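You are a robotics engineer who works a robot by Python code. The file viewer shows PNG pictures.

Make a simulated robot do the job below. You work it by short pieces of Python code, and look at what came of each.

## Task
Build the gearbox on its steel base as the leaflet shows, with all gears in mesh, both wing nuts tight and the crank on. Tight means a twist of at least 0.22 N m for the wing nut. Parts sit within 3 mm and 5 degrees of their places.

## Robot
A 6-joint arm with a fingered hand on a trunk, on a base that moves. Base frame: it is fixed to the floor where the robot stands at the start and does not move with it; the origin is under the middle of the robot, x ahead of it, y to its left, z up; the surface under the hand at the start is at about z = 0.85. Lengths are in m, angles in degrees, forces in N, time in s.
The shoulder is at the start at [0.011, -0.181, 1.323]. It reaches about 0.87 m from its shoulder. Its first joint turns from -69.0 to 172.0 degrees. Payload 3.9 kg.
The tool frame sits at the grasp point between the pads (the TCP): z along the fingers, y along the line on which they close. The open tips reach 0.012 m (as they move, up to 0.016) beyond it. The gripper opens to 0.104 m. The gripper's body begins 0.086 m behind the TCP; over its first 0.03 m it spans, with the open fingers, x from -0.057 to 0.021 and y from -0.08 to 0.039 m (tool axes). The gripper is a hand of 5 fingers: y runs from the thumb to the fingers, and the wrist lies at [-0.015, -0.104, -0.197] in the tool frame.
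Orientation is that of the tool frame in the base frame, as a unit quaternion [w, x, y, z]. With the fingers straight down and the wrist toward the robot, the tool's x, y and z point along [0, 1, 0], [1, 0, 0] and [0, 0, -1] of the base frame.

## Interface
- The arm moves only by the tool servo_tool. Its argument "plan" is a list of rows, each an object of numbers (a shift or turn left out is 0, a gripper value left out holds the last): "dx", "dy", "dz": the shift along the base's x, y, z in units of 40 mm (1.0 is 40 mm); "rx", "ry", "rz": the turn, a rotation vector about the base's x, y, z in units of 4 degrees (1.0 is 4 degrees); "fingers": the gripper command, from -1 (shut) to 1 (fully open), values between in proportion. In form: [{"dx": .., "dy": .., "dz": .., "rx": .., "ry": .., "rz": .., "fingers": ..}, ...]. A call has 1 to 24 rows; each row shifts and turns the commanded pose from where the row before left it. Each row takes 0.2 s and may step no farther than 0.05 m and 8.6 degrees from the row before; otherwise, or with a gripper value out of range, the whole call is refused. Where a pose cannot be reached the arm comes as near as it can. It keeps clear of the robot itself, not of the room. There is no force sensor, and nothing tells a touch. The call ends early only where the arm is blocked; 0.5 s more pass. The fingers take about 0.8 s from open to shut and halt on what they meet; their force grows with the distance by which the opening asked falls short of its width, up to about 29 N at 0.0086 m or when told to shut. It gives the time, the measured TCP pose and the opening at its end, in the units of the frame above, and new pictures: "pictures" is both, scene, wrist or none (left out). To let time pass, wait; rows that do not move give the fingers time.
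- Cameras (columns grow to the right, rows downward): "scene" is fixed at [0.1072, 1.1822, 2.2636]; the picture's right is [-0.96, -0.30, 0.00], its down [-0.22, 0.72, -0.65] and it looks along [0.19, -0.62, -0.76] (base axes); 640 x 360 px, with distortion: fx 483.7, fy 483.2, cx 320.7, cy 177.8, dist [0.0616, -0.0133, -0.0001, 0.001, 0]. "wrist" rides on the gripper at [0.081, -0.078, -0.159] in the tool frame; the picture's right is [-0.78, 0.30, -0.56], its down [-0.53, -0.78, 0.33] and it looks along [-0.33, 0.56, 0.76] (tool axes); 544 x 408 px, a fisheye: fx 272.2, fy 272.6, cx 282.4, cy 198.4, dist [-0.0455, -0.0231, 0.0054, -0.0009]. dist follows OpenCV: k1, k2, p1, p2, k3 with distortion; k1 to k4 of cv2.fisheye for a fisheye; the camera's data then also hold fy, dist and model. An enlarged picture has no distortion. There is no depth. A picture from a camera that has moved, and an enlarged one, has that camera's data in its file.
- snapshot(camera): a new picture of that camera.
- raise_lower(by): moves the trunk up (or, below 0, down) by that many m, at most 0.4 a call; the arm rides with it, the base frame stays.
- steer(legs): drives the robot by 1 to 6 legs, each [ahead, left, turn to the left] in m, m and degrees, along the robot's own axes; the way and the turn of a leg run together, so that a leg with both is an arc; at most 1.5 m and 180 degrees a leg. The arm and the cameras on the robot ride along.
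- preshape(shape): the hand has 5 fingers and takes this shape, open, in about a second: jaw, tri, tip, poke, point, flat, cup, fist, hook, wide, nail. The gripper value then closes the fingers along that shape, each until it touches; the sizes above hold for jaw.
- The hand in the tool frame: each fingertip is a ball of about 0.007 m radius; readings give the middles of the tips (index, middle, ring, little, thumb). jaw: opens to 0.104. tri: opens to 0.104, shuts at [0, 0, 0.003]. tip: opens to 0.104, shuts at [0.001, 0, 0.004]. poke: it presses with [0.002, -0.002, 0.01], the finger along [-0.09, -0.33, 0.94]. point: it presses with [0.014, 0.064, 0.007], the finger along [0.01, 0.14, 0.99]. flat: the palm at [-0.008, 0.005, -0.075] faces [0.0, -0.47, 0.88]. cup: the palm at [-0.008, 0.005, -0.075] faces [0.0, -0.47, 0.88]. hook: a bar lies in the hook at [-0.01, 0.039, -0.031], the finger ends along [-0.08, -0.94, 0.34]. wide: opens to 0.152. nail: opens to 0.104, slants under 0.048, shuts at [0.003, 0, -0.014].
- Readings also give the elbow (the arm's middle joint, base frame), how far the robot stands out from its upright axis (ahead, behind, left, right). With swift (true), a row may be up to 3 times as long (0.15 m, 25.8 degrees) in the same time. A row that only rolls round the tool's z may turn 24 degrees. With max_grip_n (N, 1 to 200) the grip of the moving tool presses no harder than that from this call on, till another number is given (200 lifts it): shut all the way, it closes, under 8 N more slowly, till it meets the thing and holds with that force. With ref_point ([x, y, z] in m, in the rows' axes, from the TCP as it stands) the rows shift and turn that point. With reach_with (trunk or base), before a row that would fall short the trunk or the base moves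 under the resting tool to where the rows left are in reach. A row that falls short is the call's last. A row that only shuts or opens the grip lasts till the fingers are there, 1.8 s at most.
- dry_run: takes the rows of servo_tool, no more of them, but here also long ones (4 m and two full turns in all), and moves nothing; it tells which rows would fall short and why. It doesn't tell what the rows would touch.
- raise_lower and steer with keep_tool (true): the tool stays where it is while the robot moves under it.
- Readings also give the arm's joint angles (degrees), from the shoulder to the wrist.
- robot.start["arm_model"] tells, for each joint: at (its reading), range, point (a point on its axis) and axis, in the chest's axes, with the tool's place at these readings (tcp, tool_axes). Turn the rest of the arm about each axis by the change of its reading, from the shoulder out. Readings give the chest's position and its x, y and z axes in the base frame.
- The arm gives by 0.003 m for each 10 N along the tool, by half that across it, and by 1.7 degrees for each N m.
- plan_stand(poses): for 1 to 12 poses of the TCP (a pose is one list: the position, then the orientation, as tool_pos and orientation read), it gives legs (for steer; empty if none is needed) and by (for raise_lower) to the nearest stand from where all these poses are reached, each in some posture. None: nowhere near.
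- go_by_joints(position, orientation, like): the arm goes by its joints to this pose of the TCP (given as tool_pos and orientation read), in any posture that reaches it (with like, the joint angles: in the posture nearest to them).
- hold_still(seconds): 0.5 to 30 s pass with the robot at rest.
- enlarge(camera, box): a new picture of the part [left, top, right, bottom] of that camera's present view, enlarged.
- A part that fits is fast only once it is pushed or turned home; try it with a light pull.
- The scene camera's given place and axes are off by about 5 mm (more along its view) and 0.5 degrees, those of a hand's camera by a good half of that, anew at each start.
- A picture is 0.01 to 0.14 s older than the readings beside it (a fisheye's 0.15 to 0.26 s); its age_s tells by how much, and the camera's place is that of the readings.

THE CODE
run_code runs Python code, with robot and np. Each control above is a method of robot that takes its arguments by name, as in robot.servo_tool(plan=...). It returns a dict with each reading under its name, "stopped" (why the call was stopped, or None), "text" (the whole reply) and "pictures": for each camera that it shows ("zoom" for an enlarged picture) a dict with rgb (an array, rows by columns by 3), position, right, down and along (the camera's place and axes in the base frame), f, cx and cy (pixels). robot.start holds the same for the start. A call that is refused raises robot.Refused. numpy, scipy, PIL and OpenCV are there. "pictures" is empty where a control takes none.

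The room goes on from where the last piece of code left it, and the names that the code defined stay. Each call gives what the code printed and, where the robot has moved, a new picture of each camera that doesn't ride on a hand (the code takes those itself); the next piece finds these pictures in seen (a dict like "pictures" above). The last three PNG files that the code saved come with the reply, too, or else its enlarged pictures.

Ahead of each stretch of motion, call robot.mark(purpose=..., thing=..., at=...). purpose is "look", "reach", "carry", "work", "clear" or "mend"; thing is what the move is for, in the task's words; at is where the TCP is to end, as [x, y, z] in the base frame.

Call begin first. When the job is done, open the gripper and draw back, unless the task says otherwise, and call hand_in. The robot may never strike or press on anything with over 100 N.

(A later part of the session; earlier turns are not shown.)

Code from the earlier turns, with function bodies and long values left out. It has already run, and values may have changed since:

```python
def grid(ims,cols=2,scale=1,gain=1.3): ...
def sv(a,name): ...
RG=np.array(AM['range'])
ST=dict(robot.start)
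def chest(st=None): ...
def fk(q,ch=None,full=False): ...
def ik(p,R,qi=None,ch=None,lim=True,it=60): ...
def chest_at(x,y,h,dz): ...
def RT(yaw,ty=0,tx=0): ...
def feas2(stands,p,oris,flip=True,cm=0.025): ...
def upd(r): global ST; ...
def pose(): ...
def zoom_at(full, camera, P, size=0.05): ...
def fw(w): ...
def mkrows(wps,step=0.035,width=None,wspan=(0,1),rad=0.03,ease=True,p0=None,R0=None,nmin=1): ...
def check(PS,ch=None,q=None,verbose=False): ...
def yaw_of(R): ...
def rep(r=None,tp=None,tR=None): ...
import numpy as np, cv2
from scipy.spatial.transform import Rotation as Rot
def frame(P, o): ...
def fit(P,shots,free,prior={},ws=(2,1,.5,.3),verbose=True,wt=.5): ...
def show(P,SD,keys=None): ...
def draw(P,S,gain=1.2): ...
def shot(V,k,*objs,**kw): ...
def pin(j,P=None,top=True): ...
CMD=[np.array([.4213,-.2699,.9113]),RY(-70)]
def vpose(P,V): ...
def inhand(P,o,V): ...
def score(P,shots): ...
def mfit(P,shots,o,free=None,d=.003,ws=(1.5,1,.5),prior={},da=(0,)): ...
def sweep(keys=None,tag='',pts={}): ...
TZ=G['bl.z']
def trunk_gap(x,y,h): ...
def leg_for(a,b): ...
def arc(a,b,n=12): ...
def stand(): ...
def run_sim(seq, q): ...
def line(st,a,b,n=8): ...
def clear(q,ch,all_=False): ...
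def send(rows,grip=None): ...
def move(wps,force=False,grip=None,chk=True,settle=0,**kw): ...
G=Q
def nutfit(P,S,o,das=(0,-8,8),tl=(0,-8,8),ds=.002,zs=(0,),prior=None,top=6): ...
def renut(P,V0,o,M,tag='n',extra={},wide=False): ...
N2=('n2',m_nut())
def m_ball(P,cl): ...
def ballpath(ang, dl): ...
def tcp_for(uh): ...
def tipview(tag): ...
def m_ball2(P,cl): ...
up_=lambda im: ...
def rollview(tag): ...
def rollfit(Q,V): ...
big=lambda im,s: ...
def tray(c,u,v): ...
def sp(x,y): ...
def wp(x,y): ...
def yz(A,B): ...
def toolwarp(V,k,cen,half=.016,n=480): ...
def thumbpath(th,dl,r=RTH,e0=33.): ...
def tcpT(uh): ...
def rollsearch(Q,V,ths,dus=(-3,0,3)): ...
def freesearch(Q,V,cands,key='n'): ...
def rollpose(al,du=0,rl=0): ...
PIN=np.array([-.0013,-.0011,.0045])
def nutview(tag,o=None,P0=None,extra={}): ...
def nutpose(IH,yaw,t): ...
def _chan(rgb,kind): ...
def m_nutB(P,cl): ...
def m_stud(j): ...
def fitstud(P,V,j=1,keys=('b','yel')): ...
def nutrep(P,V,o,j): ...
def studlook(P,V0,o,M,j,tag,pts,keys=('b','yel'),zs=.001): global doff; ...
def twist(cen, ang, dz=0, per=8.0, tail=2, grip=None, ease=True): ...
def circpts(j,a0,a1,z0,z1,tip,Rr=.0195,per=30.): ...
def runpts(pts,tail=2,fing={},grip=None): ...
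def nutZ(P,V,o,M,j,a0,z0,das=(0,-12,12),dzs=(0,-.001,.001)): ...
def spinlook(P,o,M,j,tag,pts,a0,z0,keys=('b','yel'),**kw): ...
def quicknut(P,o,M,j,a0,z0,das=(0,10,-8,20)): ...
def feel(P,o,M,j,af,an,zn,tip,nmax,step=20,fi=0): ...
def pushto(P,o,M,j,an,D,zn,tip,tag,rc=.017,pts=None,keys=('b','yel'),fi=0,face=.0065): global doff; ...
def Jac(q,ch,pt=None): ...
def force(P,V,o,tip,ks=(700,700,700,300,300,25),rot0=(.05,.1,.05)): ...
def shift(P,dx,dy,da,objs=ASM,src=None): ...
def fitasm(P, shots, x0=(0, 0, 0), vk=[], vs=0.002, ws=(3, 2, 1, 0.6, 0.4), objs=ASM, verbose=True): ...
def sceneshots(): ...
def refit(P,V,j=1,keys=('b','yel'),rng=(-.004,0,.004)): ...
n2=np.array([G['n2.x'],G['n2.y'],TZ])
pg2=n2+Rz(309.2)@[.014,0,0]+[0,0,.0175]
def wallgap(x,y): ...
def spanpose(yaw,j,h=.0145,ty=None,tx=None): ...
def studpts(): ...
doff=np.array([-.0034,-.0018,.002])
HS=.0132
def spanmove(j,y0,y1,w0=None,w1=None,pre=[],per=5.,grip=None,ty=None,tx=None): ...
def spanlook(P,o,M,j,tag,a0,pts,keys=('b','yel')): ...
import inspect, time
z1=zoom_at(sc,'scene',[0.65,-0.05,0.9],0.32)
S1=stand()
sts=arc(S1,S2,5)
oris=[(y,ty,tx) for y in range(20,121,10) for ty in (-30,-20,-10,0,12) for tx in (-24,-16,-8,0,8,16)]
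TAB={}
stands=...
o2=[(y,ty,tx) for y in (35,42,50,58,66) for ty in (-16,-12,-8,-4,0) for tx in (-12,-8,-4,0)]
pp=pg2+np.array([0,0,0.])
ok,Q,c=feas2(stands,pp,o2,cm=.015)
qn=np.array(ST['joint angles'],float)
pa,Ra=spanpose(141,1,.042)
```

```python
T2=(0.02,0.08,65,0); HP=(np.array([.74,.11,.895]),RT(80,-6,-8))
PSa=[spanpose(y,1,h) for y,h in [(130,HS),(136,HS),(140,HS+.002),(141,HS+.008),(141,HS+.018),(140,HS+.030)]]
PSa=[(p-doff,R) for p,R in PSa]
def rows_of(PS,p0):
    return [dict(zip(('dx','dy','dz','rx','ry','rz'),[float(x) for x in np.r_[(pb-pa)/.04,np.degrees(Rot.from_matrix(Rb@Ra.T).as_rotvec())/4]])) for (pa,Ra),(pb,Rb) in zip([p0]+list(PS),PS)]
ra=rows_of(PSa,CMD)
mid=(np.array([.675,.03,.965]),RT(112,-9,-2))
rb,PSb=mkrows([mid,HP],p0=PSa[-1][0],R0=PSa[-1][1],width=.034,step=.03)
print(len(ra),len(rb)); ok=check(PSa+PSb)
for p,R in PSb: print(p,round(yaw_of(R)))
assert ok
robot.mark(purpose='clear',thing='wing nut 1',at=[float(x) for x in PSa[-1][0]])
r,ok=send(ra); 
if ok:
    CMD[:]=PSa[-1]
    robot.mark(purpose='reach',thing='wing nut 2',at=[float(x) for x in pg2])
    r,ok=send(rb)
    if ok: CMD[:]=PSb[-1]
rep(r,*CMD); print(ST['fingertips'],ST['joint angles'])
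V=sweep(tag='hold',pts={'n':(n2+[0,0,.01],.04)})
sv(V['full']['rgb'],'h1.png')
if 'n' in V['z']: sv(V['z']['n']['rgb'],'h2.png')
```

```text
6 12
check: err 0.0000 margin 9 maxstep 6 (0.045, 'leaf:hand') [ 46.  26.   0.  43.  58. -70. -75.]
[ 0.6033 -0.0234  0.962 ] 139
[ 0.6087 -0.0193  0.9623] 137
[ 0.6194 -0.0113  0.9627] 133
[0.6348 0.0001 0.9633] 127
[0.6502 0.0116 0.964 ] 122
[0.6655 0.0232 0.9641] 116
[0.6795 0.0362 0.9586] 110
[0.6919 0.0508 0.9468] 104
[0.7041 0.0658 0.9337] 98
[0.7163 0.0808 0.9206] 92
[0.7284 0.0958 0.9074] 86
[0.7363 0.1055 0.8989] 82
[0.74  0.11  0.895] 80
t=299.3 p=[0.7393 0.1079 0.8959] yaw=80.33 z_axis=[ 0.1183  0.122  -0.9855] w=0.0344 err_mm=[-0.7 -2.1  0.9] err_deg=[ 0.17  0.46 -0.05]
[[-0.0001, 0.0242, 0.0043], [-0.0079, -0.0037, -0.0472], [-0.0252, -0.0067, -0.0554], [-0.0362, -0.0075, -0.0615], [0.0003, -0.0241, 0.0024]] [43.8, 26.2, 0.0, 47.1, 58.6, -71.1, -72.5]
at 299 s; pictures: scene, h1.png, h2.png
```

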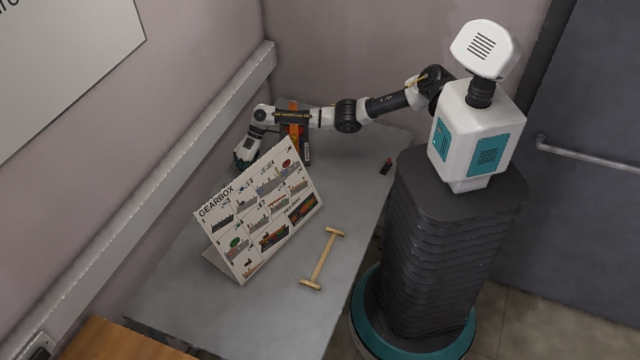

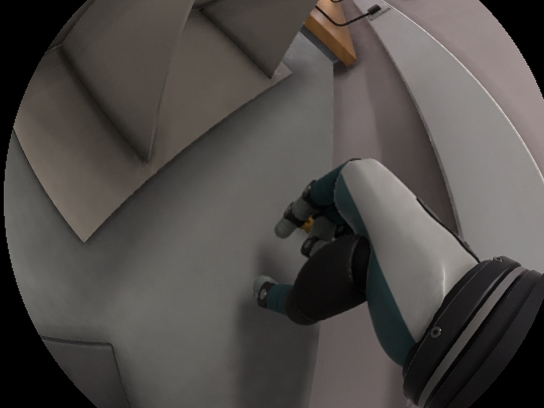

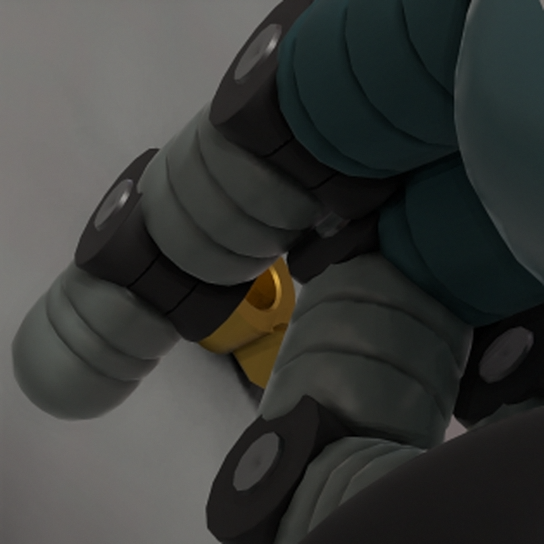

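```python
S1=stand(); leg=leg_for(S1,T2); print(S1,leg)
print(run_sim([(s,CMD[0],CMD[1]) for s in arc(S1,T2,12)],ST['joint angles']))
r=upd(robot.steer(legs=[leg],keep_tool=True)); rep(r,*CMD); print(stand(),ST['joint angles'],r['stopped'])
```

```text
(0.0242, 0.1, 32.9, 0.0010000000000000009) [-0.018076432913080403, -0.01009852835237698, 32.1]
{'err': np.float64(0.0), 'marg': 22, 'clr': (0.049, 'leaf:cam'), 'q6': 31, 'q4': 43, 'gap': 0.019, 'q': array([-28.,  81.,   0.,  69., 142., -31., -79.])}
t=304.4 p=[0.7407 0.1114 0.8954] yaw=80.56 z_axis=[ 0.1241  0.1237 -0.9845] w=0.0344 err_mm=[0.7 1.4 0.4] err_deg=[0.25 0.1  0.16]
(0.0158, 0.0826, 65.2, 0.0010000000000000009) [-32.2, 84.4, 0.0, 68.8, 152.6, -29.1, -84.9] None
at 304 s; pictures: scene
```

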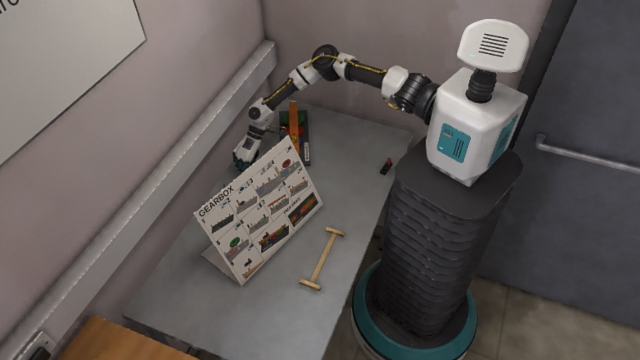

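```python
ch=chest(); qn=np.array(ST['joint angles'],float)
a2=np.degrees(G['n2.a']); print(a2, frame(G,'n2')[0])
def pinchpose(t,a,o,r=.0145,h=.013):
    R=RT(*o); w=t-r*np.array([np.cos(np.radians(a)),np.sin(np.radians(a)),0])+[0,0,h]
    return w-R@PIN,R
out=[]
for y in (42,46,50,54,58,62):
  for ty in (-12,-8,-4,0,4):
    for tx in (-12,-8,-4,0):
        p,R=pinchpose(n2,129.2,(y,ty,tx)); cs=[]
        for dz in (0,.02):
            q,e=ik(p+[0,0,dz],R,np.array([9,54,0,56,72,-33,-29.]),ch); cs.append(clear(q,ch) if e<1e-3 else (-1,'x'))
        out.append((min(cs),(y,ty,tx),cs,np.round(q)))
out.sort(key=lambda o:-o[0][0])
for o in out[:30]: print(o[1:])
```

```text
129.23152931283303 [0.8066 0.1858 0.8493]
((46, 4, -12), [(0.027, 'back:hand'), (0.023, 'duct:hand')], array([  2.,  58.,   0.,  62.,  73., -29., -11.]))
((42, 4, -12), [(0.022, 'leaf:fore'), (0.025, 'duct:hand')], array([  0.,  57.,   0.,  65.,  63., -28.,   1.]))
((50, 0, -12), [(0.029, 'leaf:fore'), (0.022, 'duct:hand')], array([  2.,  58.,   0.,  63.,  73., -30., -16.]))
((58, -8, -12), [(0.026, 'leaf:cam'), (0.022, 'duct:hand')], array([  1.,  59.,   0.,  64.,  73., -29., -27.]))
((62, -12, -12), [(0.022, 'leaf:cam'), (0.024, 'duct:hand')], array([  0.,  59.,   0.,  65.,  74., -28., -33.]))
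((46, 0, -12), [(0.021, 'leaf:fore'), (0.023, 'duct:hand')], array([  0.,  57.,   0.,  65.,  63., -28.,  -4.]))
((54, -4, -12), [(0.028, 'leaf:fore'), (0.021, 'duct:hand')], array([  2.,  58.,   0.,  63.,  73., -30., -22.]))
((62, -8, -12), [(0.033, 'duct:hand'), (0.021, 'duct:hand')], array([  3.,  59.,   0.,  61.,  82., -32., -39.]))
((42, 4, -8), [(0.02, 'leaf:fore'), (0.021, 'duct:hand')], array([  5.,  57.,   0.,  62.,  63., -34.,  -2.]))
((58, -8, -8), [(0.02, 'leaf:fore'), (0.02, 'duct:hand')], array([  5.,  57.,   0.,  63.,  68., -35., -25.]))
((58, -4, -12), [(0.032, 'duct:hand'), (0.02, 'duct:hand')], array([  4.,  59.,   0.,  60.,  82., -32., -33.]))
((50, -4, -12), [(0.019, 'leaf:fore'), (0.023, 'duct:hand')], array([  0.,  57.,   0.,  66.,  63., -28., -10.]))
((50, 4, -12), [(0.026, 'back:hand'), (0.019, 'duct:hand')], array([  5.,  59.,   0.,  59.,  82., -32., -23.]))
((54, -4, -8), [(0.022, 'leaf:fore'), (0.019, 'duct:hand')], array([  6.,  57.,   0.,  62.,  69., -36., -20.]))
((54, 0, -12), [(0.029, 'back:hand'), (0.019, 'duct:hand')], array([  5.,  59.,   0.,  60.,  82., -32., -28.]))
((62, -8, -8), [(0.028, 'leaf:fore'), (0.019, 'duct:hand')], array([  7.,  58.,   0.,  60.,  75., -37., -35.]))
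((50, 0, -8), [(0.025, 'leaf:fore'), (0.018, 'duct:hand')], array([  6.,  57.,   0.,  60.,  70., -36., -16.]))
((62, -12, -8), [(0.018, 'leaf:fore'), (0.022, 'duct:hand')], array([  3.,  57.,   0.,  64.,  68., -34., -29.]))
((46, 0, -8), [(0.017, 'leaf:fore'), (0.02, 'duct:hand')], array([  5.,  57.,   0.,  63.,  62., -35.,  -6.]))
((46, 4, -8), [(0.024, 'back:hand'), (0.017, 'duct:hand')], array([  7.,  57.,   0.,  59.,  71., -36., -12.]))
((54, -8, -12), [(0.017, 'leaf:fore'), (0.022, 'leaf:fore')], array([ -0.,  58.,   0.,  66.,  63., -28., -15.]))
((62, -4, -12), [(0.028, 'duct:flange'), (0.017, 'duct:hand')], array([  7.,  59.,   0.,  56.,  89., -36., -44.]))
((54, 4, -12), [(0.025, 'duct:flange'), (0.016, 'duct:hand')], array([  8.,  59.,   0.,  54.,  89., -36., -35.]))
((58, -4, -8), [(0.028, 'duct:flange'), (0.016, 'duct:hand')], array([  8.,  58.,   0.,  59.,  75., -38., -30.]))
((58, 0, -12), [(0.026, 'duct:flange'), (0.016, 'duct:hand')], array([  8.,  59.,   0.,  55.,  89., -36., -39.]))
((62, -8, -4), [(0.018, 'leaf:fore'), (0.016, 'duct:hand')], array([ 11.,  56.,   0.,  58.,  69., -42., -32.]))
((42, 4, -4), [(0.016, 'leaf:fore'), (0.015, 'duct:hand')], array([ 10.,  56.,   0.,  59.,  62., -41.,  -5.]))
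((54, -4, -4), [(0.015, 'leaf:fore'), (0.015, 'duct:hand')], array([ 10.,  56.,   0.,  59.,  64., -42., -21.]))
((54, 0, -8), [(0.025, 'duct:flange'), (0.015, 'duct:hand')], array([  9.,  57.,   0.,  57.,  76., -38., -26.]))
((58, -12, -12), [(0.015, 'leaf:cam'), (0.019, 'leaf:cam')], array([ -1.,  58.,   0.,  67.,  64., -27., -20.]))
at 304 s; pictures: none, as the robot has not moved
```

```python
OG=(50,0,-9); pG,RGp=pinchpose(n2,129.2,OG); print(pG)
r=move([(pG+[-.012,-.010,.020],RT(53,-1,-9)),(pG+[0,0,.018],RGp)],width=.026,step=.022,settle=2)
print(ST['joint angles'],ST['fingertips'])
V=sweep(tag='n2pre',pts={'n':(n2+[0,0,.01],.032)})
P=dict(G); S=shot(V,'n',N2)
P=nutfit(P,[S],'n2') if False else P
sv(grid([V['full']['rgb'],draw(P,S)],2),'n2a.png')
```

```text
[0.815  0.1757 0.8669]
check: err 0.0000 margin 16 maxstep 14 (0.02, 'duct:hand') [  6.  57.   0.  61.  70. -34. -17.]
t=307.4 p=[0.815  0.1775 0.8876] yaw=50.11 z_axis=[ 0.0997  0.1229 -0.9874] w=0.0277 err_mm=[0.  1.8 2.7] err_deg=[0.16 0.03 0.12]
[4.0, 58.0, 0.0, 62.7, 69.9, -34.0, -14.5] [[0.0, 0.0198, 0.0036], [-0.0079, -0.0037, -0.0472], [-0.0252, -0.0067, -0.0554], [-0.0362, -0.0075, -0.0615], [-0.001, -0.021, 0.0028]]
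at 307 s; pictures: scene, n2a.png
```

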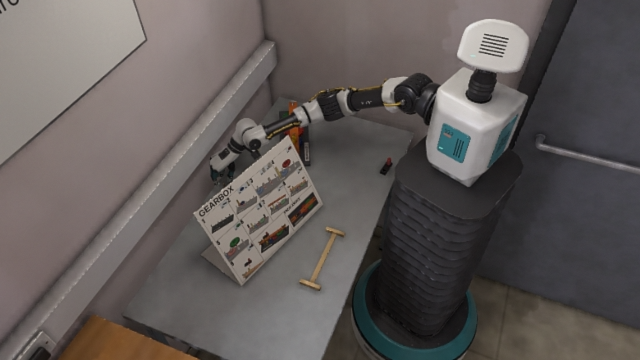

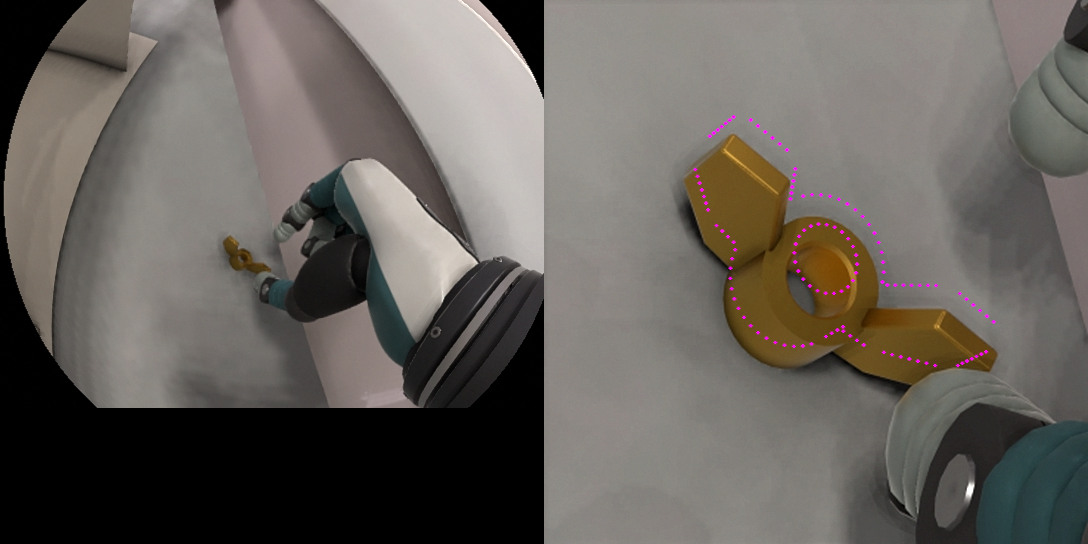

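```python
P=dict(G); P['n2.z']=TZ; P['n2.rx']=P['n2.ry']=0
P,SD=mfit(P,[S],'n2',free=['n2.x','n2.y','n2.a'],d=.003,ws=(3,2,1,.5),da=(0,-5,5)); show(P,SD)
P2_,SD=fit(P,[S],['n2.x','n2.y','n2.z','n2.a'],{'n2.z':(TZ,.003)},ws=(1,.6,.4,.3)); show(P2_,SD)
print(inhand(P,'n2',V)[0]*1e3, inhand(P2_,'n2',V)[0]*1e3, vpose(P,V)[0]-CMD[0])
score(P,[S]); a_=draw(P,S); score(P2_,[S]); sv(grid([a_,draw(P2_,S)],2),'n2b.png')
```

```text
score 76
n2.x=804.73(0.05) n2.y=183.27(0.06) n2.a=129.12(0.22)
fit: 74/0.12
n2.x=804.69(0.47) n2.y=183.26(0.15) n2.z=849.34(0.73) n2.a=129.08(0.22)
[10.9663 -6.4543 37.0395] [10.991  -6.4741 36.9762] [-0.0014  0.0008  0.0019]
at 307 s; pictures: n2b.png
```

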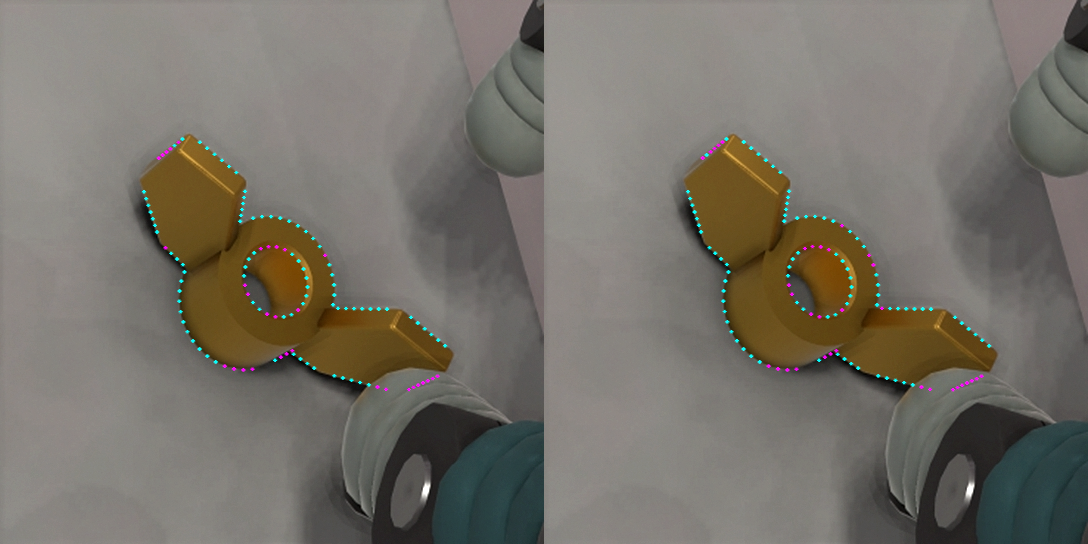

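```python
Pn2=dict(P); Vn2=V
tp,Rv=vpose(P,V); t,Ro=frame(P,'n2'); w_=t+Ro@[-.0145,0,.013]; p1=w_-Rv@PIN; pc=CMD[0]+(p1-tp); print((pc-CMD[0])*1e3)
r=move([(np.r_[pc[:2],CMD[0][2]-.008],CMD[1]),(pc,CMD[1])],step=.007,settle=2,rad=.004)
V=sweep(tag='n2at',pts={'n':(t+[0,0,.01],.032)}); S=shot(V,'n',N2)
P,SD=fit(dict(P),[S],['n2.x','n2.y','n2.z','n2.a'],{'n2.z':(TZ,.001)},ws=(3,2,1,.6,.4)); show(P,SD)
t_,R_=inhand(P,'n2',V); print(t_*1e3,'wing pt in tool',(t_+R_@[-.0145,0,.013])*1e3,ST['fingertips'][0],ST['fingertips'][4]); score(P,[S]); sv(draw(P,S),'n2c.png')
```

```text
[ -0.4274  -3.4268 -19.9401]
check: err 0.0000 margin 53 maxstep 3 (0.02, 'duct:hand') [  9.  55.   0.  55.  72. -34. -23.]
t=308.6 p=[0.8139 0.1737 0.8675] yaw=50.11 z_axis=[ 0.0979  0.1236 -0.9875] w=0.0277 err_mm=[-0.7  1.4  2.5] err_deg=[0.2  0.14 0.13]
fit: 93/0.23
n2.x=805.36(0.38) n2.y=182.62(0.13) n2.z=848.57(0.53) n2.a=129.09(0.24)
[12.3521 -1.3903 16.9192] wing pt in tool [-1.8171 -2.077   3.5771] [0.0, 0.0198, 0.0036] [-0.001, -0.021, 0.0028]
at 309 s; pictures: scene, n2c.png
```

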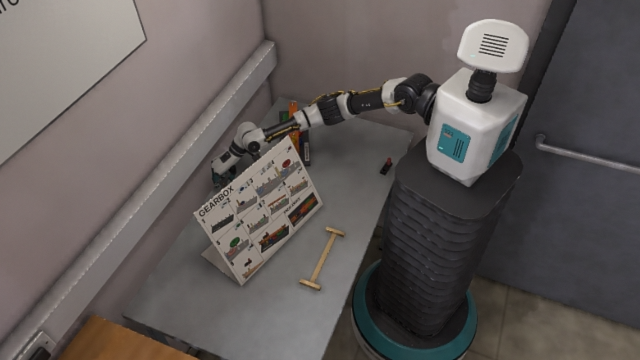

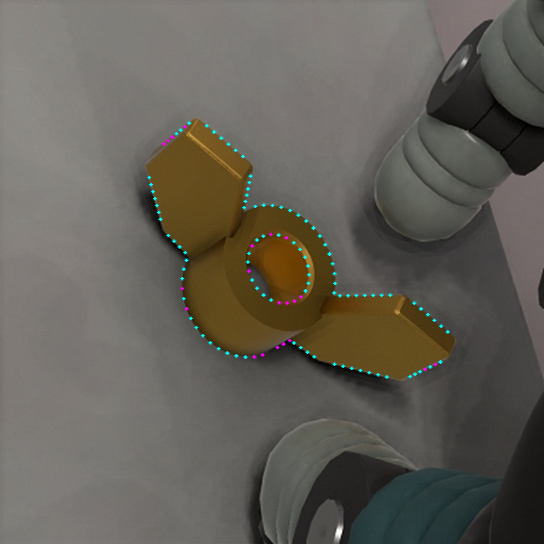

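```python
Pb,Vb=dict(P),V
r,ok=send([{'fingers':fw(.019)},{'fingers':fw(.012)},{'fingers':fw(.006)},{'fingers':-1},{'dz':0},{'dz':0}],grip=12); rep(r,*CMD); print(ST['fingertips'])
doff=vpose(Pb,Vb)[0]-CMD[0]
P,V,S=renut(Pb,Vb,'n2',N2,wide=True); score(P,[S]); print(frame(P,'n2')); sv(grid([draw(P,S),S['p']['rgb']],2),'n2d.png')
```

```text
t=311.4 p=[0.8139 0.1738 0.8673] yaw=50.11 z_axis=[ 0.0979  0.1236 -0.9875] w=0.0117 err_mm=[-0.7  1.5  2.3] err_deg=[0.2  0.14 0.13]
[[0.0017, 0.0075, 0.0023], [-0.0077, -0.0029, -0.057], [-0.0256, -0.0071, -0.0635], [-0.0363, -0.0069, -0.069], [0.0007, -0.0064, 0.0007]]
fit: 71/0.32
scores [np.int64(67), np.int64(66), np.int64(66), np.int64(66), np.int64(66), np.int64(65)] 72
n2.x=804.77(0.54) n2.y=181.89(0.16) n2.z=849.30(0.72) n2.a=143.08(0.38) n2.rx=1.73(0.58) n2.ry=-3.05(0.47)
in tool [12.34 -2.2  16.05] axis [1.49 5.75] wing -3.2 0.0117 [[0.0017, 0.0075, 0.0023], [-0.0077, -0.0029, -0.057]] [0.0007, -0.0064, 0.0007]
(array([0.8048, 0.1819, 0.8493]), array([[-0.7989, -0.5992, -0.0532],
       [ 0.601 , -0.7987, -0.0302],
       [-0.0244, -0.0561,  0.9981]]))
at 311 s; pictures: scene, n2d.png
```

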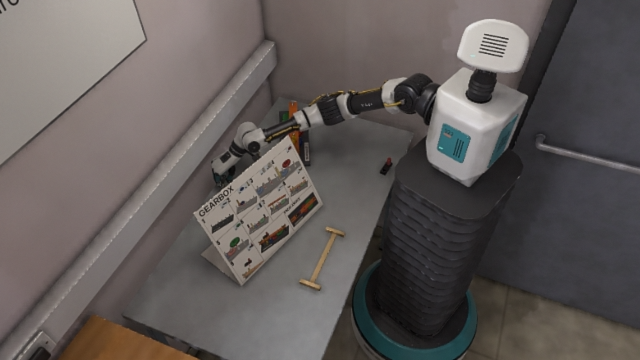

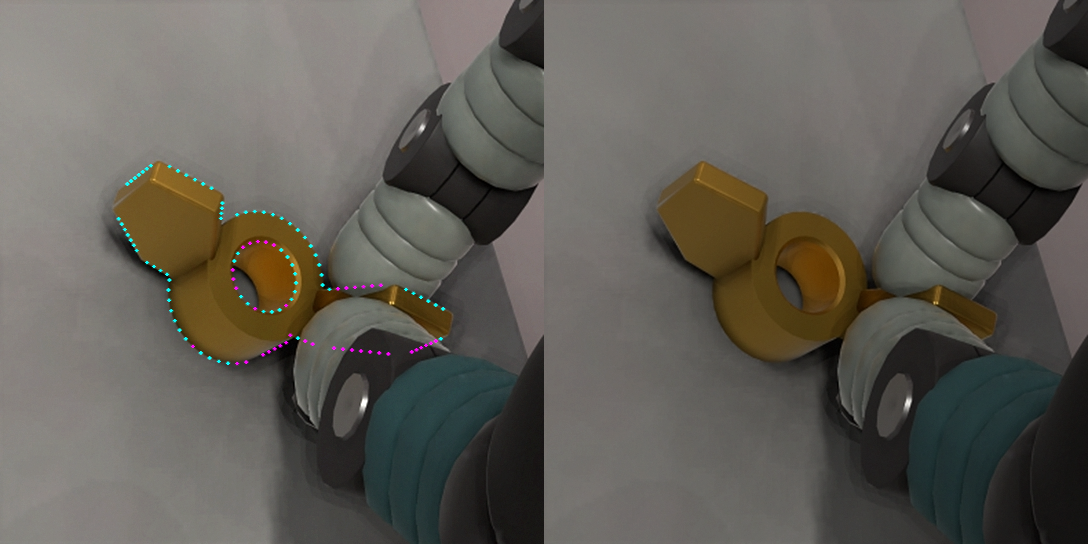

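```python
Pg,Vg=dict(P),V; IH2=inhand(P,'n2',V)
S0=stand(); qn=np.array(ST['joint angles'],float)
def ride(q,sts):
    w=(9,''); ps=[]; tg=9
    for s in sts:
        ch=chest_at(*s); w=min(w,clear(q,ch)); ps.append(fk(q,ch)[:2]); tg=min(tg,trunk_gap(*s[:3]))
    return w,ps,tg
H=(0.05,0.21,20,0)
res=[]
for Hs in [H,(0.05,0.19,22,0),(0.045,0.21,25,0),(0.05,0.23,20,0)]:
  sts=arc(S0,Hs,10)
  for x in (.70,.72,.74,.76):
    for y in (.10,.13,.16):
      for z in (.965,.985):
        for o in [(50,0,-9),(50,8,-9),(60,0,-9),(60,8,-9),(70,0,-9),(70,8,-9),(50,0,-18),(60,0,-18),(40,8,-9),(40,0,-18)]:
            q,e=ik(np.array([x,y,z]),RT(*o),qn,chest())
            if e>1e-3 or q[5]>-12: continue
            w,ps,tg=ride(q,sts); res.append((w,Hs,(x,y,z),o,np.round(q),ps[-1][0],round(yaw_of(ps[-1][1])),round(tg,3)))
res.sort(key=lambda r:-r[0][0])
for r_ in res[:25]: print(r_)
```

```text
((0.039, 'wall:wrist'), (0.045, 0.21, 25, 0), (0.74, 0.16, 0.965), (70, 8, -9), array([-31.,  92.,   0.,  70., 156., -32., -63.]), array([ 0.6465, -0.1948,  0.9683]), 29, 0.018)
((0.032, 'duct:hand'), (0.045, 0.21, 25, 0), (0.76, 0.16, 0.965), (70, 0, -9), array([-34.,  95.,   0.,  71., 156., -25., -66.]), array([ 0.6617, -0.2077,  0.9684]), 30, 0.018)
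((0.025, 'duct:hand'), (0.045, 0.21, 25, 0), (0.76, 0.16, 0.965), (60, 8, -9), array([-35.,  95.,   0.,  70., 160., -24., -57.]), array([ 0.6618, -0.2077,  0.9684]), 19, 0.018)
((0.024, 'duct:hand'), (0.045, 0.21, 25, 0), (0.76, 0.16, 0.985), (70, 8, -9), array([-20.,  88.,   0.,  68., 140., -38., -53.]), array([ 0.6616, -0.2076,  0.9884]), 29, 0.018)
((0.023, 'duct:hand'), (0.045, 0.21, 25, 0), (0.76, 0.16, 0.965), (70, 8, -9), array([-14.,  81.,   0.,  67., 128., -41., -49.]), array([ 0.6617, -0.2077,  0.9684]), 29, 0.018)
((0.022, 'wall:wrist'), (0.05, 0.23, 20, 0), (0.76, 0.16, 0.965), (70, 0, -9), array([-34.,  95.,   0.,  71., 156., -25., -66.]), array([ 0.628 , -0.2398,  0.9684]), 25, 0.021)
((0.019, 'wall:wrist'), (0.05, 0.23, 20, 0), (0.76, 0.16, 0.965), (60, 8, -9), array([-35.,  95.,   0.,  70., 160., -24., -57.]), array([ 0.628 , -0.2398,  0.9684]), 14, 0.021)
((0.014, 'wall:wrist'), (0.05, 0.23, 20, 0), (0.74, 0.16, 0.965), (70, 8, -9), array([-31.,  92.,   0.,  70., 156., -32., -63.]), array([ 0.6139, -0.2256,  0.9683]), 24, 0.021)
((0.003, 'wall:wrist'), (0.045, 0.21, 25, 0), (0.76, 0.13, 0.965), (70, 8, -9), array([-25.,  87.,   0.,  63., 149., -40., -62.]), array([ 0.6424, -0.2306,  0.9684]), 29, 0.018)
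((0.002, 'wall:wrist'), (0.05, 0.21, 20, 0), (0.76, 0.16, 0.965), (70, 0, -9), array([-34.,  95.,   0.,  71., 156., -25., -66.]), array([ 0.628 , -0.2598,  0.9684]), 25, 0.02)
((-0.0, 'wall:wrist'), (0.05, 0.19, 22, 0), (0.76, 0.16, 0.965), (70, 0, -9), array([-34.,  95.,   0.,  71., 156., -25., -66.]), array([ 0.644 , -0.2594,  0.9684]), 27, 0.015)
((-0.0, 'wall:wrist'), (0.05, 0.23, 20, 0), (0.76, 0.16, 0.985), (70, 8, -9), array([-20.,  88.,   0.,  68., 140., -38., -53.]), array([ 0.6279, -0.2398,  0.9884]), 24, 0.021)
((-0.001, 'wall:wrist'), (0.05, 0.21, 20, 0), (0.76, 0.16, 0.965), (60, 8, -9), array([-35.,  95.,   0.,  70., 160., -24., -57.]), array([ 0.628 , -0.2598,  0.9684]), 14, 0.02)
((-0.001, 'wall:wrist'), (0.05, 0.23, 20, 0), (0.76, 0.16, 0.965), (70, 8, -9), array([-14.,  81.,   0.,  67., 128., -41., -49.]), array([ 0.628 , -0.2398,  0.9684]), 24, 0.021)
((-0.003, 'wall:wrist'), (0.05, 0.19, 22, 0), (0.76, 0.16, 0.965), (60, 8, -9), array([-35.,  95.,   0.,  70., 160., -24., -57.]), array([ 0.644 , -0.2594,  0.9684]), 16, 0.015)
((-0.006, 'wall:wrist'), (0.05, 0.21, 20, 0), (0.74, 0.16, 0.965), (70, 8, -9), array([-31.,  92.,   0.,  70., 156., -32., -63.]), array([ 0.6139, -0.2456,  0.9683]), 24, 0.02)
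((-0.008, 'wall:wrist'), (0.05, 0.19, 22, 0), (0.74, 0.16, 0.965), (70, 8, -9), array([-31.,  92.,   0.,  70., 156., -32., -63.]), array([ 0.6295, -0.2457,  0.9683]), 26, 0.015)
((-0.02, 'wall:wrist'), (0.05, 0.21, 20, 0), (0.76, 0.16, 0.985), (70, 8, -9), array([-20.,  88.,   0.,  68., 140., -38., -53.]), array([ 0.6279, -0.2598,  0.9884]), 24, 0.02)
((-0.021, 'wall:wrist'), (0.05, 0.21, 20, 0), (0.76, 0.16, 0.965), (70, 8, -9), array([-14.,  81.,   0.,  67., 128., -41., -49.]), array([ 0.628 , -0.2598,  0.9684]), 24, 0.02)
((-0.022, 'wall:wrist'), (0.05, 0.19, 22, 0), (0.76, 0.16, 0.965), (70, 8, -9), array([-14.,  81.,   0.,  67., 128., -41., -49.]), array([ 0.644 , -0.2594,  0.9684]), 26, 0.015)
((-0.022, 'wall:wrist'), (0.05, 0.19, 22, 0), (0.76, 0.16, 0.985), (70, 8, -9), array([-20.,  88.,   0.,  68., 140., -38., -53.]), array([ 0.6439, -0.2593,  0.9884]), 26, 0.015)
((-0.022, 'wall:wrist'), (0.05, 0.23, 20, 0), (0.76, 0.13, 0.965), (70, 8, -9), array([-25.,  87.,   0.,  63., 149., -40., -62.]), array([ 0.6067, -0.261 ,  0.9684]), 24, 0.021)
((-0.042, 'wall:wrist'), (0.05, 0.21, 20, 0), (0.76, 0.13, 0.965), (70, 8, -9), array([-25.,  87.,   0.,  63., 149., -40., -62.]), array([ 0.6067, -0.281 ,  0.9684]), 24, 0.02)
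((-0.044, 'wall:wrist'), (0.05, 0.19, 22, 0), (0.76, 0.13, 0.965), (70, 8, -9), array([-25.,  87.,   0.,  63., 149., -40., -62.]), array([ 0.6235, -0.2812,  0.9684]), 26, 0.015)
at 311 s; pictures: none, as the robot has not moved
```

```python
oris=[(y,ty,tx) for y in range(40,111,10) for ty in (-20,-10,0,10,20,28) for tx in (-16,-8,0,8,16)]
F=(0.055,0.19,4.6,0)
t0=time.time()
for nm,Hs in (('H',H),('F',F),('H2',(0.055,0.19,15,0))):
  sts=arc(S0,Hs,7); print(nm,[round(trunk_gap(*s[:3]),3) for s in sts]); res=[]
  for x in (.64,.67,.70,.73,.76):
    for y in (0,.03,.06,.09,.12):
      for z in (.885,.92):
        ok,Q,c=feas2(sts,(x,y,z),oris,cm=.018); ok=ok&(Q[:,:,5]<0)
        for i in np.where(ok.all(0))[0]: res.append((round(float(c[:,i].min()),3),(x,y,z),oris[i],round((-Q[:,i,5]).min()),round(Q[:,i,3].min()),np.round(Q[0,i]),np.round(Q[-1,i])))
  res.sort(key=lambda r:-r[0]); print(len(res),round(time.time()-t0))
  for r_ in res[:12]: print('  ',r_)
```

```text
H [0.032, 0.03, 0.027, 0.025, 0.023, 0.021, 0.02]
132 30
   (0.061, (0.7, 0.06, 0.885), (70, 10, 0), 39, 20, array([-38.,  85.,   0.,  64., 155., -39., -69.]), array([ 59.,  24.,   0.,  20.,  51., -80., -76.]))
   (0.059, (0.73, 0.09, 0.885), (100, -20, -8), 39, 21, array([ -30.,   80.,    0.,   63.,  157.,  -39., -118.]), array([  57.,   24.,    0.,   21.,   62.,  -79., -120.]))
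   (0.056, (0.7, 0.09, 0.885), (70, 10, -8), 36, 35, array([-35.,  82.,   0.,  65., 161., -36., -77.]), array([ 49.,  24.,   0.,  35.,  61., -80., -71.]))
   (0.055, (0.67, 0.06, 0.885), (60, 20, 8), 41, 31, array([-41.,  87.,   0.,  67., 153., -41., -53.]), array([ 52.,  23.,   0.,  31.,  49., -88., -57.]))
   (0.055, (0.76, 0.06, 0.885), (90, -20, 0), 26, 32, array([ -38.,   85.,    0.,   66.,  154.,  -26., -102.]), array([  52.,   23.,    0.,   32.,   54.,  -71., -104.]))
   (0.053, (0.73, 0.06, 0.885), (90, -10, 0), 34, 29, array([-39.,  86.,   0.,  66., 154., -34., -95.]), array([ 54.,  23.,   0.,  29.,  51., -79., -99.]))
   (0.052, (0.73, 0.06, 0.885), (70, 0, 0), 28, 33, array([-41.,  88.,   0.,  67., 153., -28., -71.]), array([ 52.,  23.,   0.,  33.,  50., -76., -75.]))
   (0.051, (0.7, 0.03, 0.885), (90, 0, 8), 40, 26, array([-47.,  92.,   0.,  66., 156., -40., -87.]), array([ 56.,  23.,   0.,  26.,  42., -86., -93.]))
   (0.049, (0.7, 0.09, 0.885), (100, -10, -8), 44, 27, array([ -31.,   81.,    0.,   64.,  154.,  -44., -107.]), array([  54.,   23.,    0.,   27.,   59.,  -86., -109.]))
   (0.048, (0.67, 0.09, 0.885), (50, 28, 8), 43, 20, array([-31.,  80.,   0.,  66., 143., -43., -38.]), array([ 57.,  22.,   0.,  20.,  52., -83., -50.]))
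   (0.048, (0.73, 0.12, 0.92), (40, 28, 0), 31, 22, array([-30.,  83.,   0.,  65., 150., -31., -32.]), array([ 59.,  22.,   0.,  22.,  56., -73., -41.]))
   (0.047, (0.64, 0.06, 0.885), (50, 28, 16), 45, 37, array([-43.,  87.,   0.,  68., 154., -45., -42.]), array([ 48.,  24.,   0.,  37.,  50., -94., -43.]))
F [0.032, 0.029, 0.027, 0.027, 0.03, 0.028, 0.024]
0 54
H2 [0.032, 0.028, 0.024, 0.022, 0.02, 0.02, 0.015]
72 86
   (0.056, (0.7, 0.09, 0.885), (70, 10, -8), 36, 20, array([-35.,  82.,   0.,  65., 161., -36., -77.]), array([ 59.,  16.,   0.,  20.,  55., -76., -77.]))
   (0.047, (0.64, 0.06, 0.885), (50, 28, 16), 45, 25, array([-43.,  87.,   0.,  68., 154., -45., -42.]), array([ 56.,  16.,   0.,  25.,  43., -90., -46.]))
   (0.046, (0.67, 0.12, 0.92), (60, 28, 0), 44, 27, array([-34.,  86.,   0.,  67., 159., -44., -52.]), array([ 58.,  14.,   0.,  27.,  53., -87., -51.]))
   (0.045, (0.7, 0.09, 0.885), (50, 20, 0), 30, 32, array([-39.,  85.,   0.,  68., 158., -30., -50.]), array([ 53.,  16.,   0.,  32.,  50., -76., -48.]))
   (0.042, (0.67, 0.09, 0.92), (90, 10, 0), 49, 21, array([-40.,  92.,   0.,  67., 158., -49., -81.]), array([ 63.,  13.,   0.,  21.,  43., -92., -85.]))
   (0.042, (0.7, 0.06, 0.885), (60, 10, 8), 30, 28, array([-46.,  92.,   0.,  70., 151., -30., -52.]), array([ 57.,  14.,   0.,  28.,  38., -78., -59.]))
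   (0.04, (0.67, 0.12, 0.885), (60, 28, -8), 41, 21, array([-29.,  76.,   0.,  64., 158., -41., -59.]), array([ 57.,  16.,   0.,  21.,  61., -79., -59.]))
   (0.04, (0.7, 0.12, 0.92), (90, 0, -8), 42, 27, array([-33.,  87.,   0.,  68., 157., -42., -89.]), array([ 59.,  13.,   0.,  27.,  52., -86., -89.]))
   (0.04, (0.73, 0.09, 0.885), (100, -20, 0), 28, 39, array([ -38.,   86.,    0.,   71.,  155.,  -28., -109.]), array([  51.,   14.,    0.,   39.,   49.,  -78., -107.]))
   (0.039, (0.73, 0.12, 0.92), (90, -10, -8), 35, 31, array([-34.,  88.,   0.,  68., 159., -35., -97.]), array([ 58.,  13.,   0.,  31.,  52., -80., -95.]))
   (0.039, (0.76, 0.12, 0.92), (90, -20, -8), 28, 29, array([ -31.,   86.,    0.,   68.,  157.,  -28., -104.]), array([  58.,   13.,    0.,   29.,   54.,  -72., -104.]))
   (0.038, (0.67, 0.03, 0.885), (110, 0, 8), 47, 19, array([ -50.,   95.,    0.,   67.,  159.,  -47., -105.]), array([  61.,   14.,    0.,   19.,   34.,  -91., -110.]))
at 311 s; pictures: none, as the robot has not moved
```

```python
cur=(CMD[0].copy(),CMD[1].copy()); up=(CMD[0]+[-.004,-.004,.016],CMD[1])
for hp,ho in [((.70,.09,.885),(70,10,-8)),((.71,.095,.888),(72,8,-5)),((.715,.10,.888),(72,6,-6)),((.72,.095,.888),(72,4,-4)),((.71,.10,.89),(68,10,-5)),((.72,.10,.89),(76,2,-5))]:
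    Hh=(np.array(hp),RT(*ho))
    r1=run_sim(line(S0,cur,up,3)+line(S0,up,Hh,8),qn); r2=run_sim([(s,)+Hh for s in arc(S0,H,12)],r1['q'])
    print(hp,ho,r1,'\n     ',r2)
```

```text
(0.7, 0.09, 0.885) (70, 10, -8) {'err': np.float64(0.0), 'marg': 3, 'clr': (0.024, 'leaf:fore'), 'q6': 29, 'q4': 52, 'gap': 0.032, 'q': array([-35.,  82.,   0.,  65., 161., -36., -77.])} 
      {'err': np.float64(0.0), 'marg': 3, 'clr': (0.056, 'leaf:cam'), 'q6': 36, 'q4': 35, 'gap': 0.02, 'q': array([ 49.,  24.,   0.,  35.,  61., -80., -71.])}
(0.71, 0.095, 0.888) (72, 8, -5) {'err': np.float64(0.0), 'marg': 19, 'clr': (0.024, 'leaf:fore'), 'q6': 32, 'q4': 52, 'gap': 0.032, 'q': array([-29.,  80.,   0.,  66., 145., -37., -67.])} 
      {'err': np.float64(0.0006), 'marg': 19, 'clr': (0.046, 'leaf:fore'), 'q6': 37, 'q4': 22, 'gap': 0.02, 'q': array([ 58.,  22.,   0.,  22.,  55., -78., -77.])}
(0.715, 0.1, 0.888) (72, 6, -6) {'err': np.float64(0.0), 'marg': 19, 'clr': (0.024, 'leaf:fore'), 'q6': 31, 'q4': 52, 'gap': 0.032, 'q': array([-29.,  80.,   0.,  67., 145., -35., -68.])} 
      {'err': np.float64(0.0), 'marg': 19, 'clr': (0.043, 'leaf:fore'), 'q6': 35, 'q4': 29, 'gap': 0.02, 'q': array([ 54.,  22.,   0.,  29.,  56., -78., -76.])}
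(0.72, 0.095, 0.888) (72, 4, -4) {'err': np.float64(0.0), 'marg': 22, 'clr': (0.024, 'leaf:fore'), 'q6': 31, 'q4': 52, 'gap': 0.032, 'q': array([-31.,  82.,   0.,  68., 142., -33., -65.])} 
      {'err': np.float64(0.0), 'marg': 22, 'clr': (0.04, 'leaf:fore'), 'q6': 33, 'q4': 31, 'gap': 0.02, 'q': array([ 53.,  22.,   0.,  31.,  53., -77., -75.])}
(0.71, 0.1, 0.89) (68, 10, -5) {'err': np.float64(0.0), 'marg': 17, 'clr': (0.024, 'leaf:fore'), 'q6': 31, 'q4': 52, 'gap': 0.032, 'q': array([-31.,  81.,   0.,  67., 147., -35., -63.])} 
      {'err': np.float64(0.0), 'marg': 17, 'clr': (0.044, 'leaf:fore'), 'q6': 35, 'q4': 31, 'gap': 0.02, 'q': array([ 53.,  22.,   0.,  31.,  56., -79., -69.])}
(0.72, 0.1, 0.89) (76, 2, -5) {'err': np.float64(0.0), 'marg': 22, 'clr': (0.024, 'leaf:fore'), 'q6': 32, 'q4': 52, 'gap': 0.032, 'q': array([-29.,  81.,   0.,  68., 142., -34., -70.])} 
      {'err': np.float64(0.0), 'marg': 22, 'clr': (0.038, 'leaf:fore'), 'q6': 34, 'q4': 30, 'gap': 0.02, 'q': array([ 54.,  21.,   0.,  30.,  54., -78., -80.])}
at 311 s; pictures: none, as the robot has not moved
```

```python
HP2=(np.array([.712,.094,.888]),RT(71,7.5,-6.5))
print(run_sim([(s,)+HP2 for s in arc(S0,H,12)],[-31,81,0,66,150,-35,-70]))
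robot.mark(purpose='carry',thing='wing nut 2',at=[float(x) for x in pin(6)+[0,0,.005]])
PSa=[(CMD[0]+[0,0,.003],CMD[1]),(CMD[0]+[-.001,-.001,.010],CMD[1]),(CMD[0]+[-.005,-.005,.017],CMD[1])]
rb,PSb=mkrows([HP2],p0=PSa[-1][0],R0=PSa[-1][1],step=.022); assert check(PSa+PSb)
r,ok=send(rows_of(PSa,CMD)+rb); 
if ok: CMD[:]=PSb[-1]
rep(r,*CMD); print(ST['joint angles'])
P,V,S=renut(Pg,Vg,'n2',N2); score(P,[S]); sv(grid([draw(P,S),V['full']['rgb']],2),'n2e.png')
```

```text
{'err': np.float64(0.0), 'marg': 13, 'clr': (0.051, 'leaf:fore'), 'q6': 36, 'q4': 28, 'gap': 0.02, 'q': array([ 54.,  23.,   0.,  28.,  57., -78., -75.])}
check: err 0.0000 margin 7 maxstep 17 (0.025, 'duct:hand') [-35.  84.   0.  66. 157. -34. -74.]
t=314.7 p=[0.7116 0.0951 0.8899] yaw=70.58 z_axis=[-0.0887  0.1546 -0.984 ] w=0.0117 err_mm=[-0.4  1.1  1.9] err_deg=[0.31 0.17 0.01]
[-38.7, 86.7, 0.0, 66.6, 165.0, -33.4, -78.4]
fit: 66/0.24
in tool [12.03 -2.27 16.21] axis [2.36 5.3 ] wing -3.5 0.0117 [[0.0017, 0.0075, 0.0023], [-0.0083, -0.0034, -0.0584]] [0.0007, -0.0064, 0.0007]
at 315 s; pictures: scene, n2e.png
```

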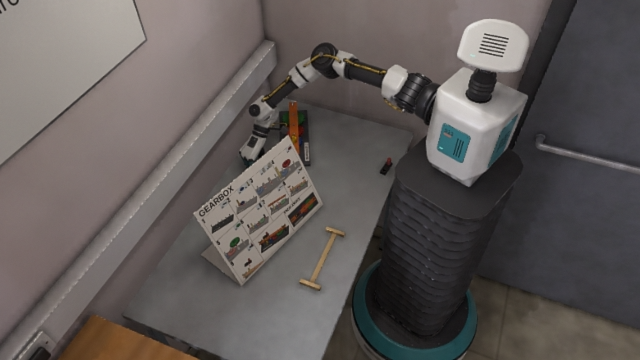

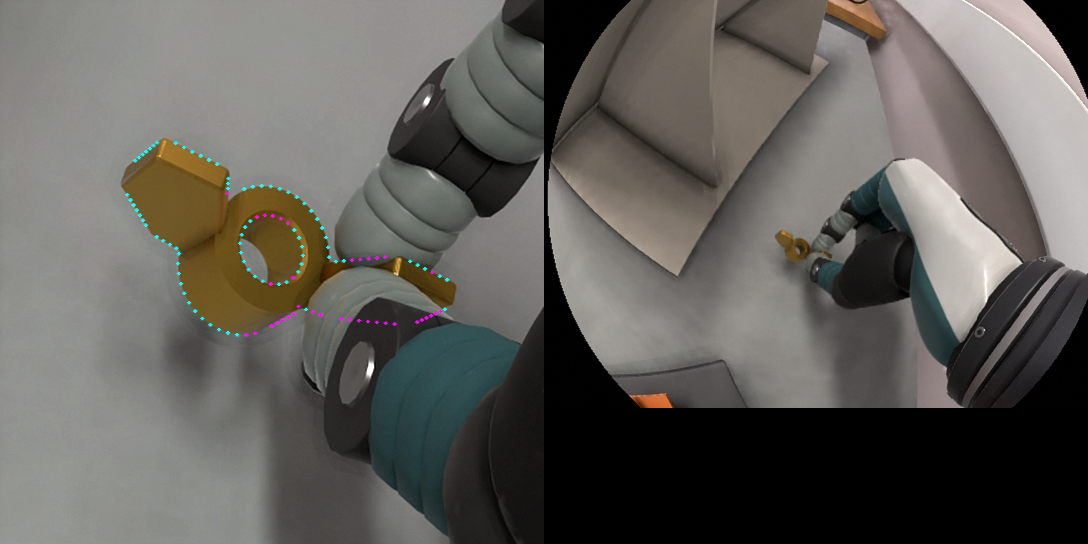

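```python
Pg,Vg=dict(P),V; IH2=inhand(P,'n2',V)
S0=stand(); q=np.array(ST['joint angles'],float); pp,RR=fk(q,chest())[:2]; print(pp-CMD[0],RG[4])
okk=True
for s in arc(S0,H,12):
    q,e=ik(CMD[0],CMD[1],q,chest_at(*s)); print(np.round(s,3),np.round(q),round(e,4),clear(q,chest_at(*s))); okk&=e<1e-3
assert okk
leg=leg_for(S0,H); print(leg)
r=upd(robot.steer(legs=[leg],keep_tool=True)); rep(r,*CMD); print(stand(),ST['joint angles'],r['stopped'])
```

```text
[-0.0023  0.0011  0.0037] [-164.  164.]
[ 0.016  0.083 65.2    0.001] [-31.  81.   0.  65. 151. -36. -71.] 0.0 (0.053, 'leaf:cam')
[ 0.015  0.095 61.091  0.001] [-18.  74.   0.  67. 127. -41. -59.] 0.0 (0.053, 'leaf:cam')
[ 0.014  0.107 56.982  0.001] [ -6.  67.   0.  67. 111. -48. -53.] 0.0 (0.053, 'leaf:cam')
[ 0.015  0.119 52.873  0.001] [  4.  61.   0.  65. 100. -55. -52.] 0.0 (0.053, 'leaf:cam')
[ 0.016  0.132 48.764  0.001] [ 12.  55.   0.  62.  92. -62. -53.] 0.0 (0.053, 'leaf:cam')
[ 0.019  0.144 44.655  0.001] [ 20.  49.   0.  59.  85. -67. -55.] 0.0 (0.053, 'leaf:cam')
[ 0.022  0.156 40.545  0.   ] [ 27.  44.   0.  56.  79. -71. -57.] 0.0 (0.053, 'leaf:cam')
[ 0.026  0.167 36.436  0.   ] [ 33.  40.   0.  52.  74. -74. -60.] 0.0 (0.053, 'leaf:cam')
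[ 0.031  0.179 32.327  0.   ] [ 38.  35.   0.  48.  69. -77. -63.] 0.0 (0.053, 'leaf:cam')
[ 0.036  0.189 28.218  0.   ] [ 43.  31.   0.  43.  65. -78. -67.] 0.0 (0.053, 'leaf:cam')
[ 0.043  0.2   24.109  0.   ] [ 48.  27.   0.  37.  61. -79. -70.] 0.0 (0.053, 'leaf:cam')
[ 0.05  0.21 20.    0.  ] [ 54.  23.   0.  28.  57. -78. -75.] 0.0 (0.051, 'leaf:fore')
[0.11435077407391642, 0.0724949109699832, -45.2]
t=324.0 p=[0.7088 0.1014 0.8908] yaw=70.81 z_axis=[-0.0874  0.1522 -0.9845] w=0.0117 err_mm=[-3.2  7.4  2.8] err_deg=[0.19 0.06 0.23] STOPPED stopped in leg 1: the robot was blocked; the commanded pose is now the measured one
(0.0558, 0.2086, 20.7, 0.0010000000000000009) [46.3, 23.9, 0.0, 43.0, 59.4, -81.1, -67.5] stopped in leg 1: the robot was blocked; the commanded pose is now the measured one
at 324 s; pictures: scene
```

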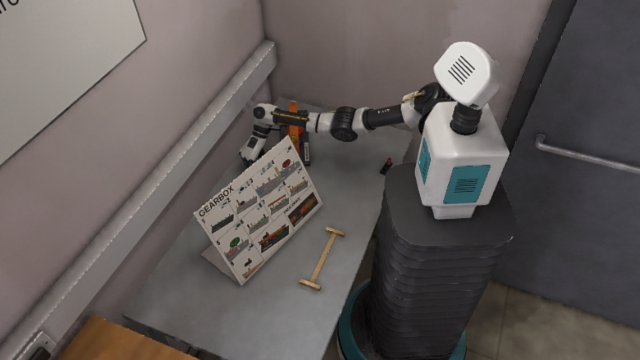

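```python
print(r['text']); CMD[:]=pose()
print(trunk_gap(*stand()[:3]), clear(np.array(ST['joint angles'],float),chest(),True))
sc2=robot.snapshot(camera='scene')['pictures']['scene']
za=zoom_at(sc2,'scene',[0.25,0.15,0.85],0.30); zb=zoom_at(sc2,'scene',[0.65,-0.05,0.9],0.32)
sv(za['rgb'],'b1.png'); sv(np.concatenate([zb['rgb'],z1['rgb']],0),'b2.png')
P,V,S=renut(Pg,Vg,'n2',N2); score(P,[S]); sv(grid([draw(P,S),V['full']['rgb']],2),'b3.png')
```

```text
time: 324.0
tool_pos: [0.7088, 0.1014, 0.8908]
orientation: [-0.056, 0.166, 0.982, 0.068]
width: 0.0117
shape: tip
fingertips: [[0.0017, 0.0075, 0.0023], [-0.0083, -0.0034, -0.0584], [-0.0245, -0.0054, -0.0651], [-0.0369, -0.0048, -0.0705], [0.0007, -0.0064, 0.0007]]
joint angles: [46.3, 23.9, 0.0, 43.0, 59.4, -81.1, -67.5]
elbow: [0.3974, 0.0077, 1.1342]
trunk travel left (down, up): [-0.426, 0.031]
robot x, y, heading: [0.0558, 0.2086, 20.7]
stands out: [0.639, 0.305, 0.292, 0.515]
chest position: [0.0248, 0.1978, 1.3227]
chest axes: [[0.9347, 0.3554, -0.0026], [-0.3554, 0.9347, 0.0015], [0.003, -0.0005, 1.0]]
stopped in leg 1: the robot was blocked; the commanded pose is now the measured one
0.012715061867678179 {'wall': (0.311, 'elbow'), 'duct': (0.084, 'hand'), 'back': (0.118, 'hand'), 'leaf': (0.045, 'cam'), 'table': (0.135, 'wrist')}
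fit: 70/0.26
in tool [11.91 -2.14 16.6 ] axis [2.96 5.02] wing -3.6 0.0117 [[0.0017, 0.0075, 0.0023], [-0.0083, -0.0034, -0.0584]] [0.0007, -0.0064, 0.0007]
at 324 s; pictures: b1.png, b2.png, b3.png
```

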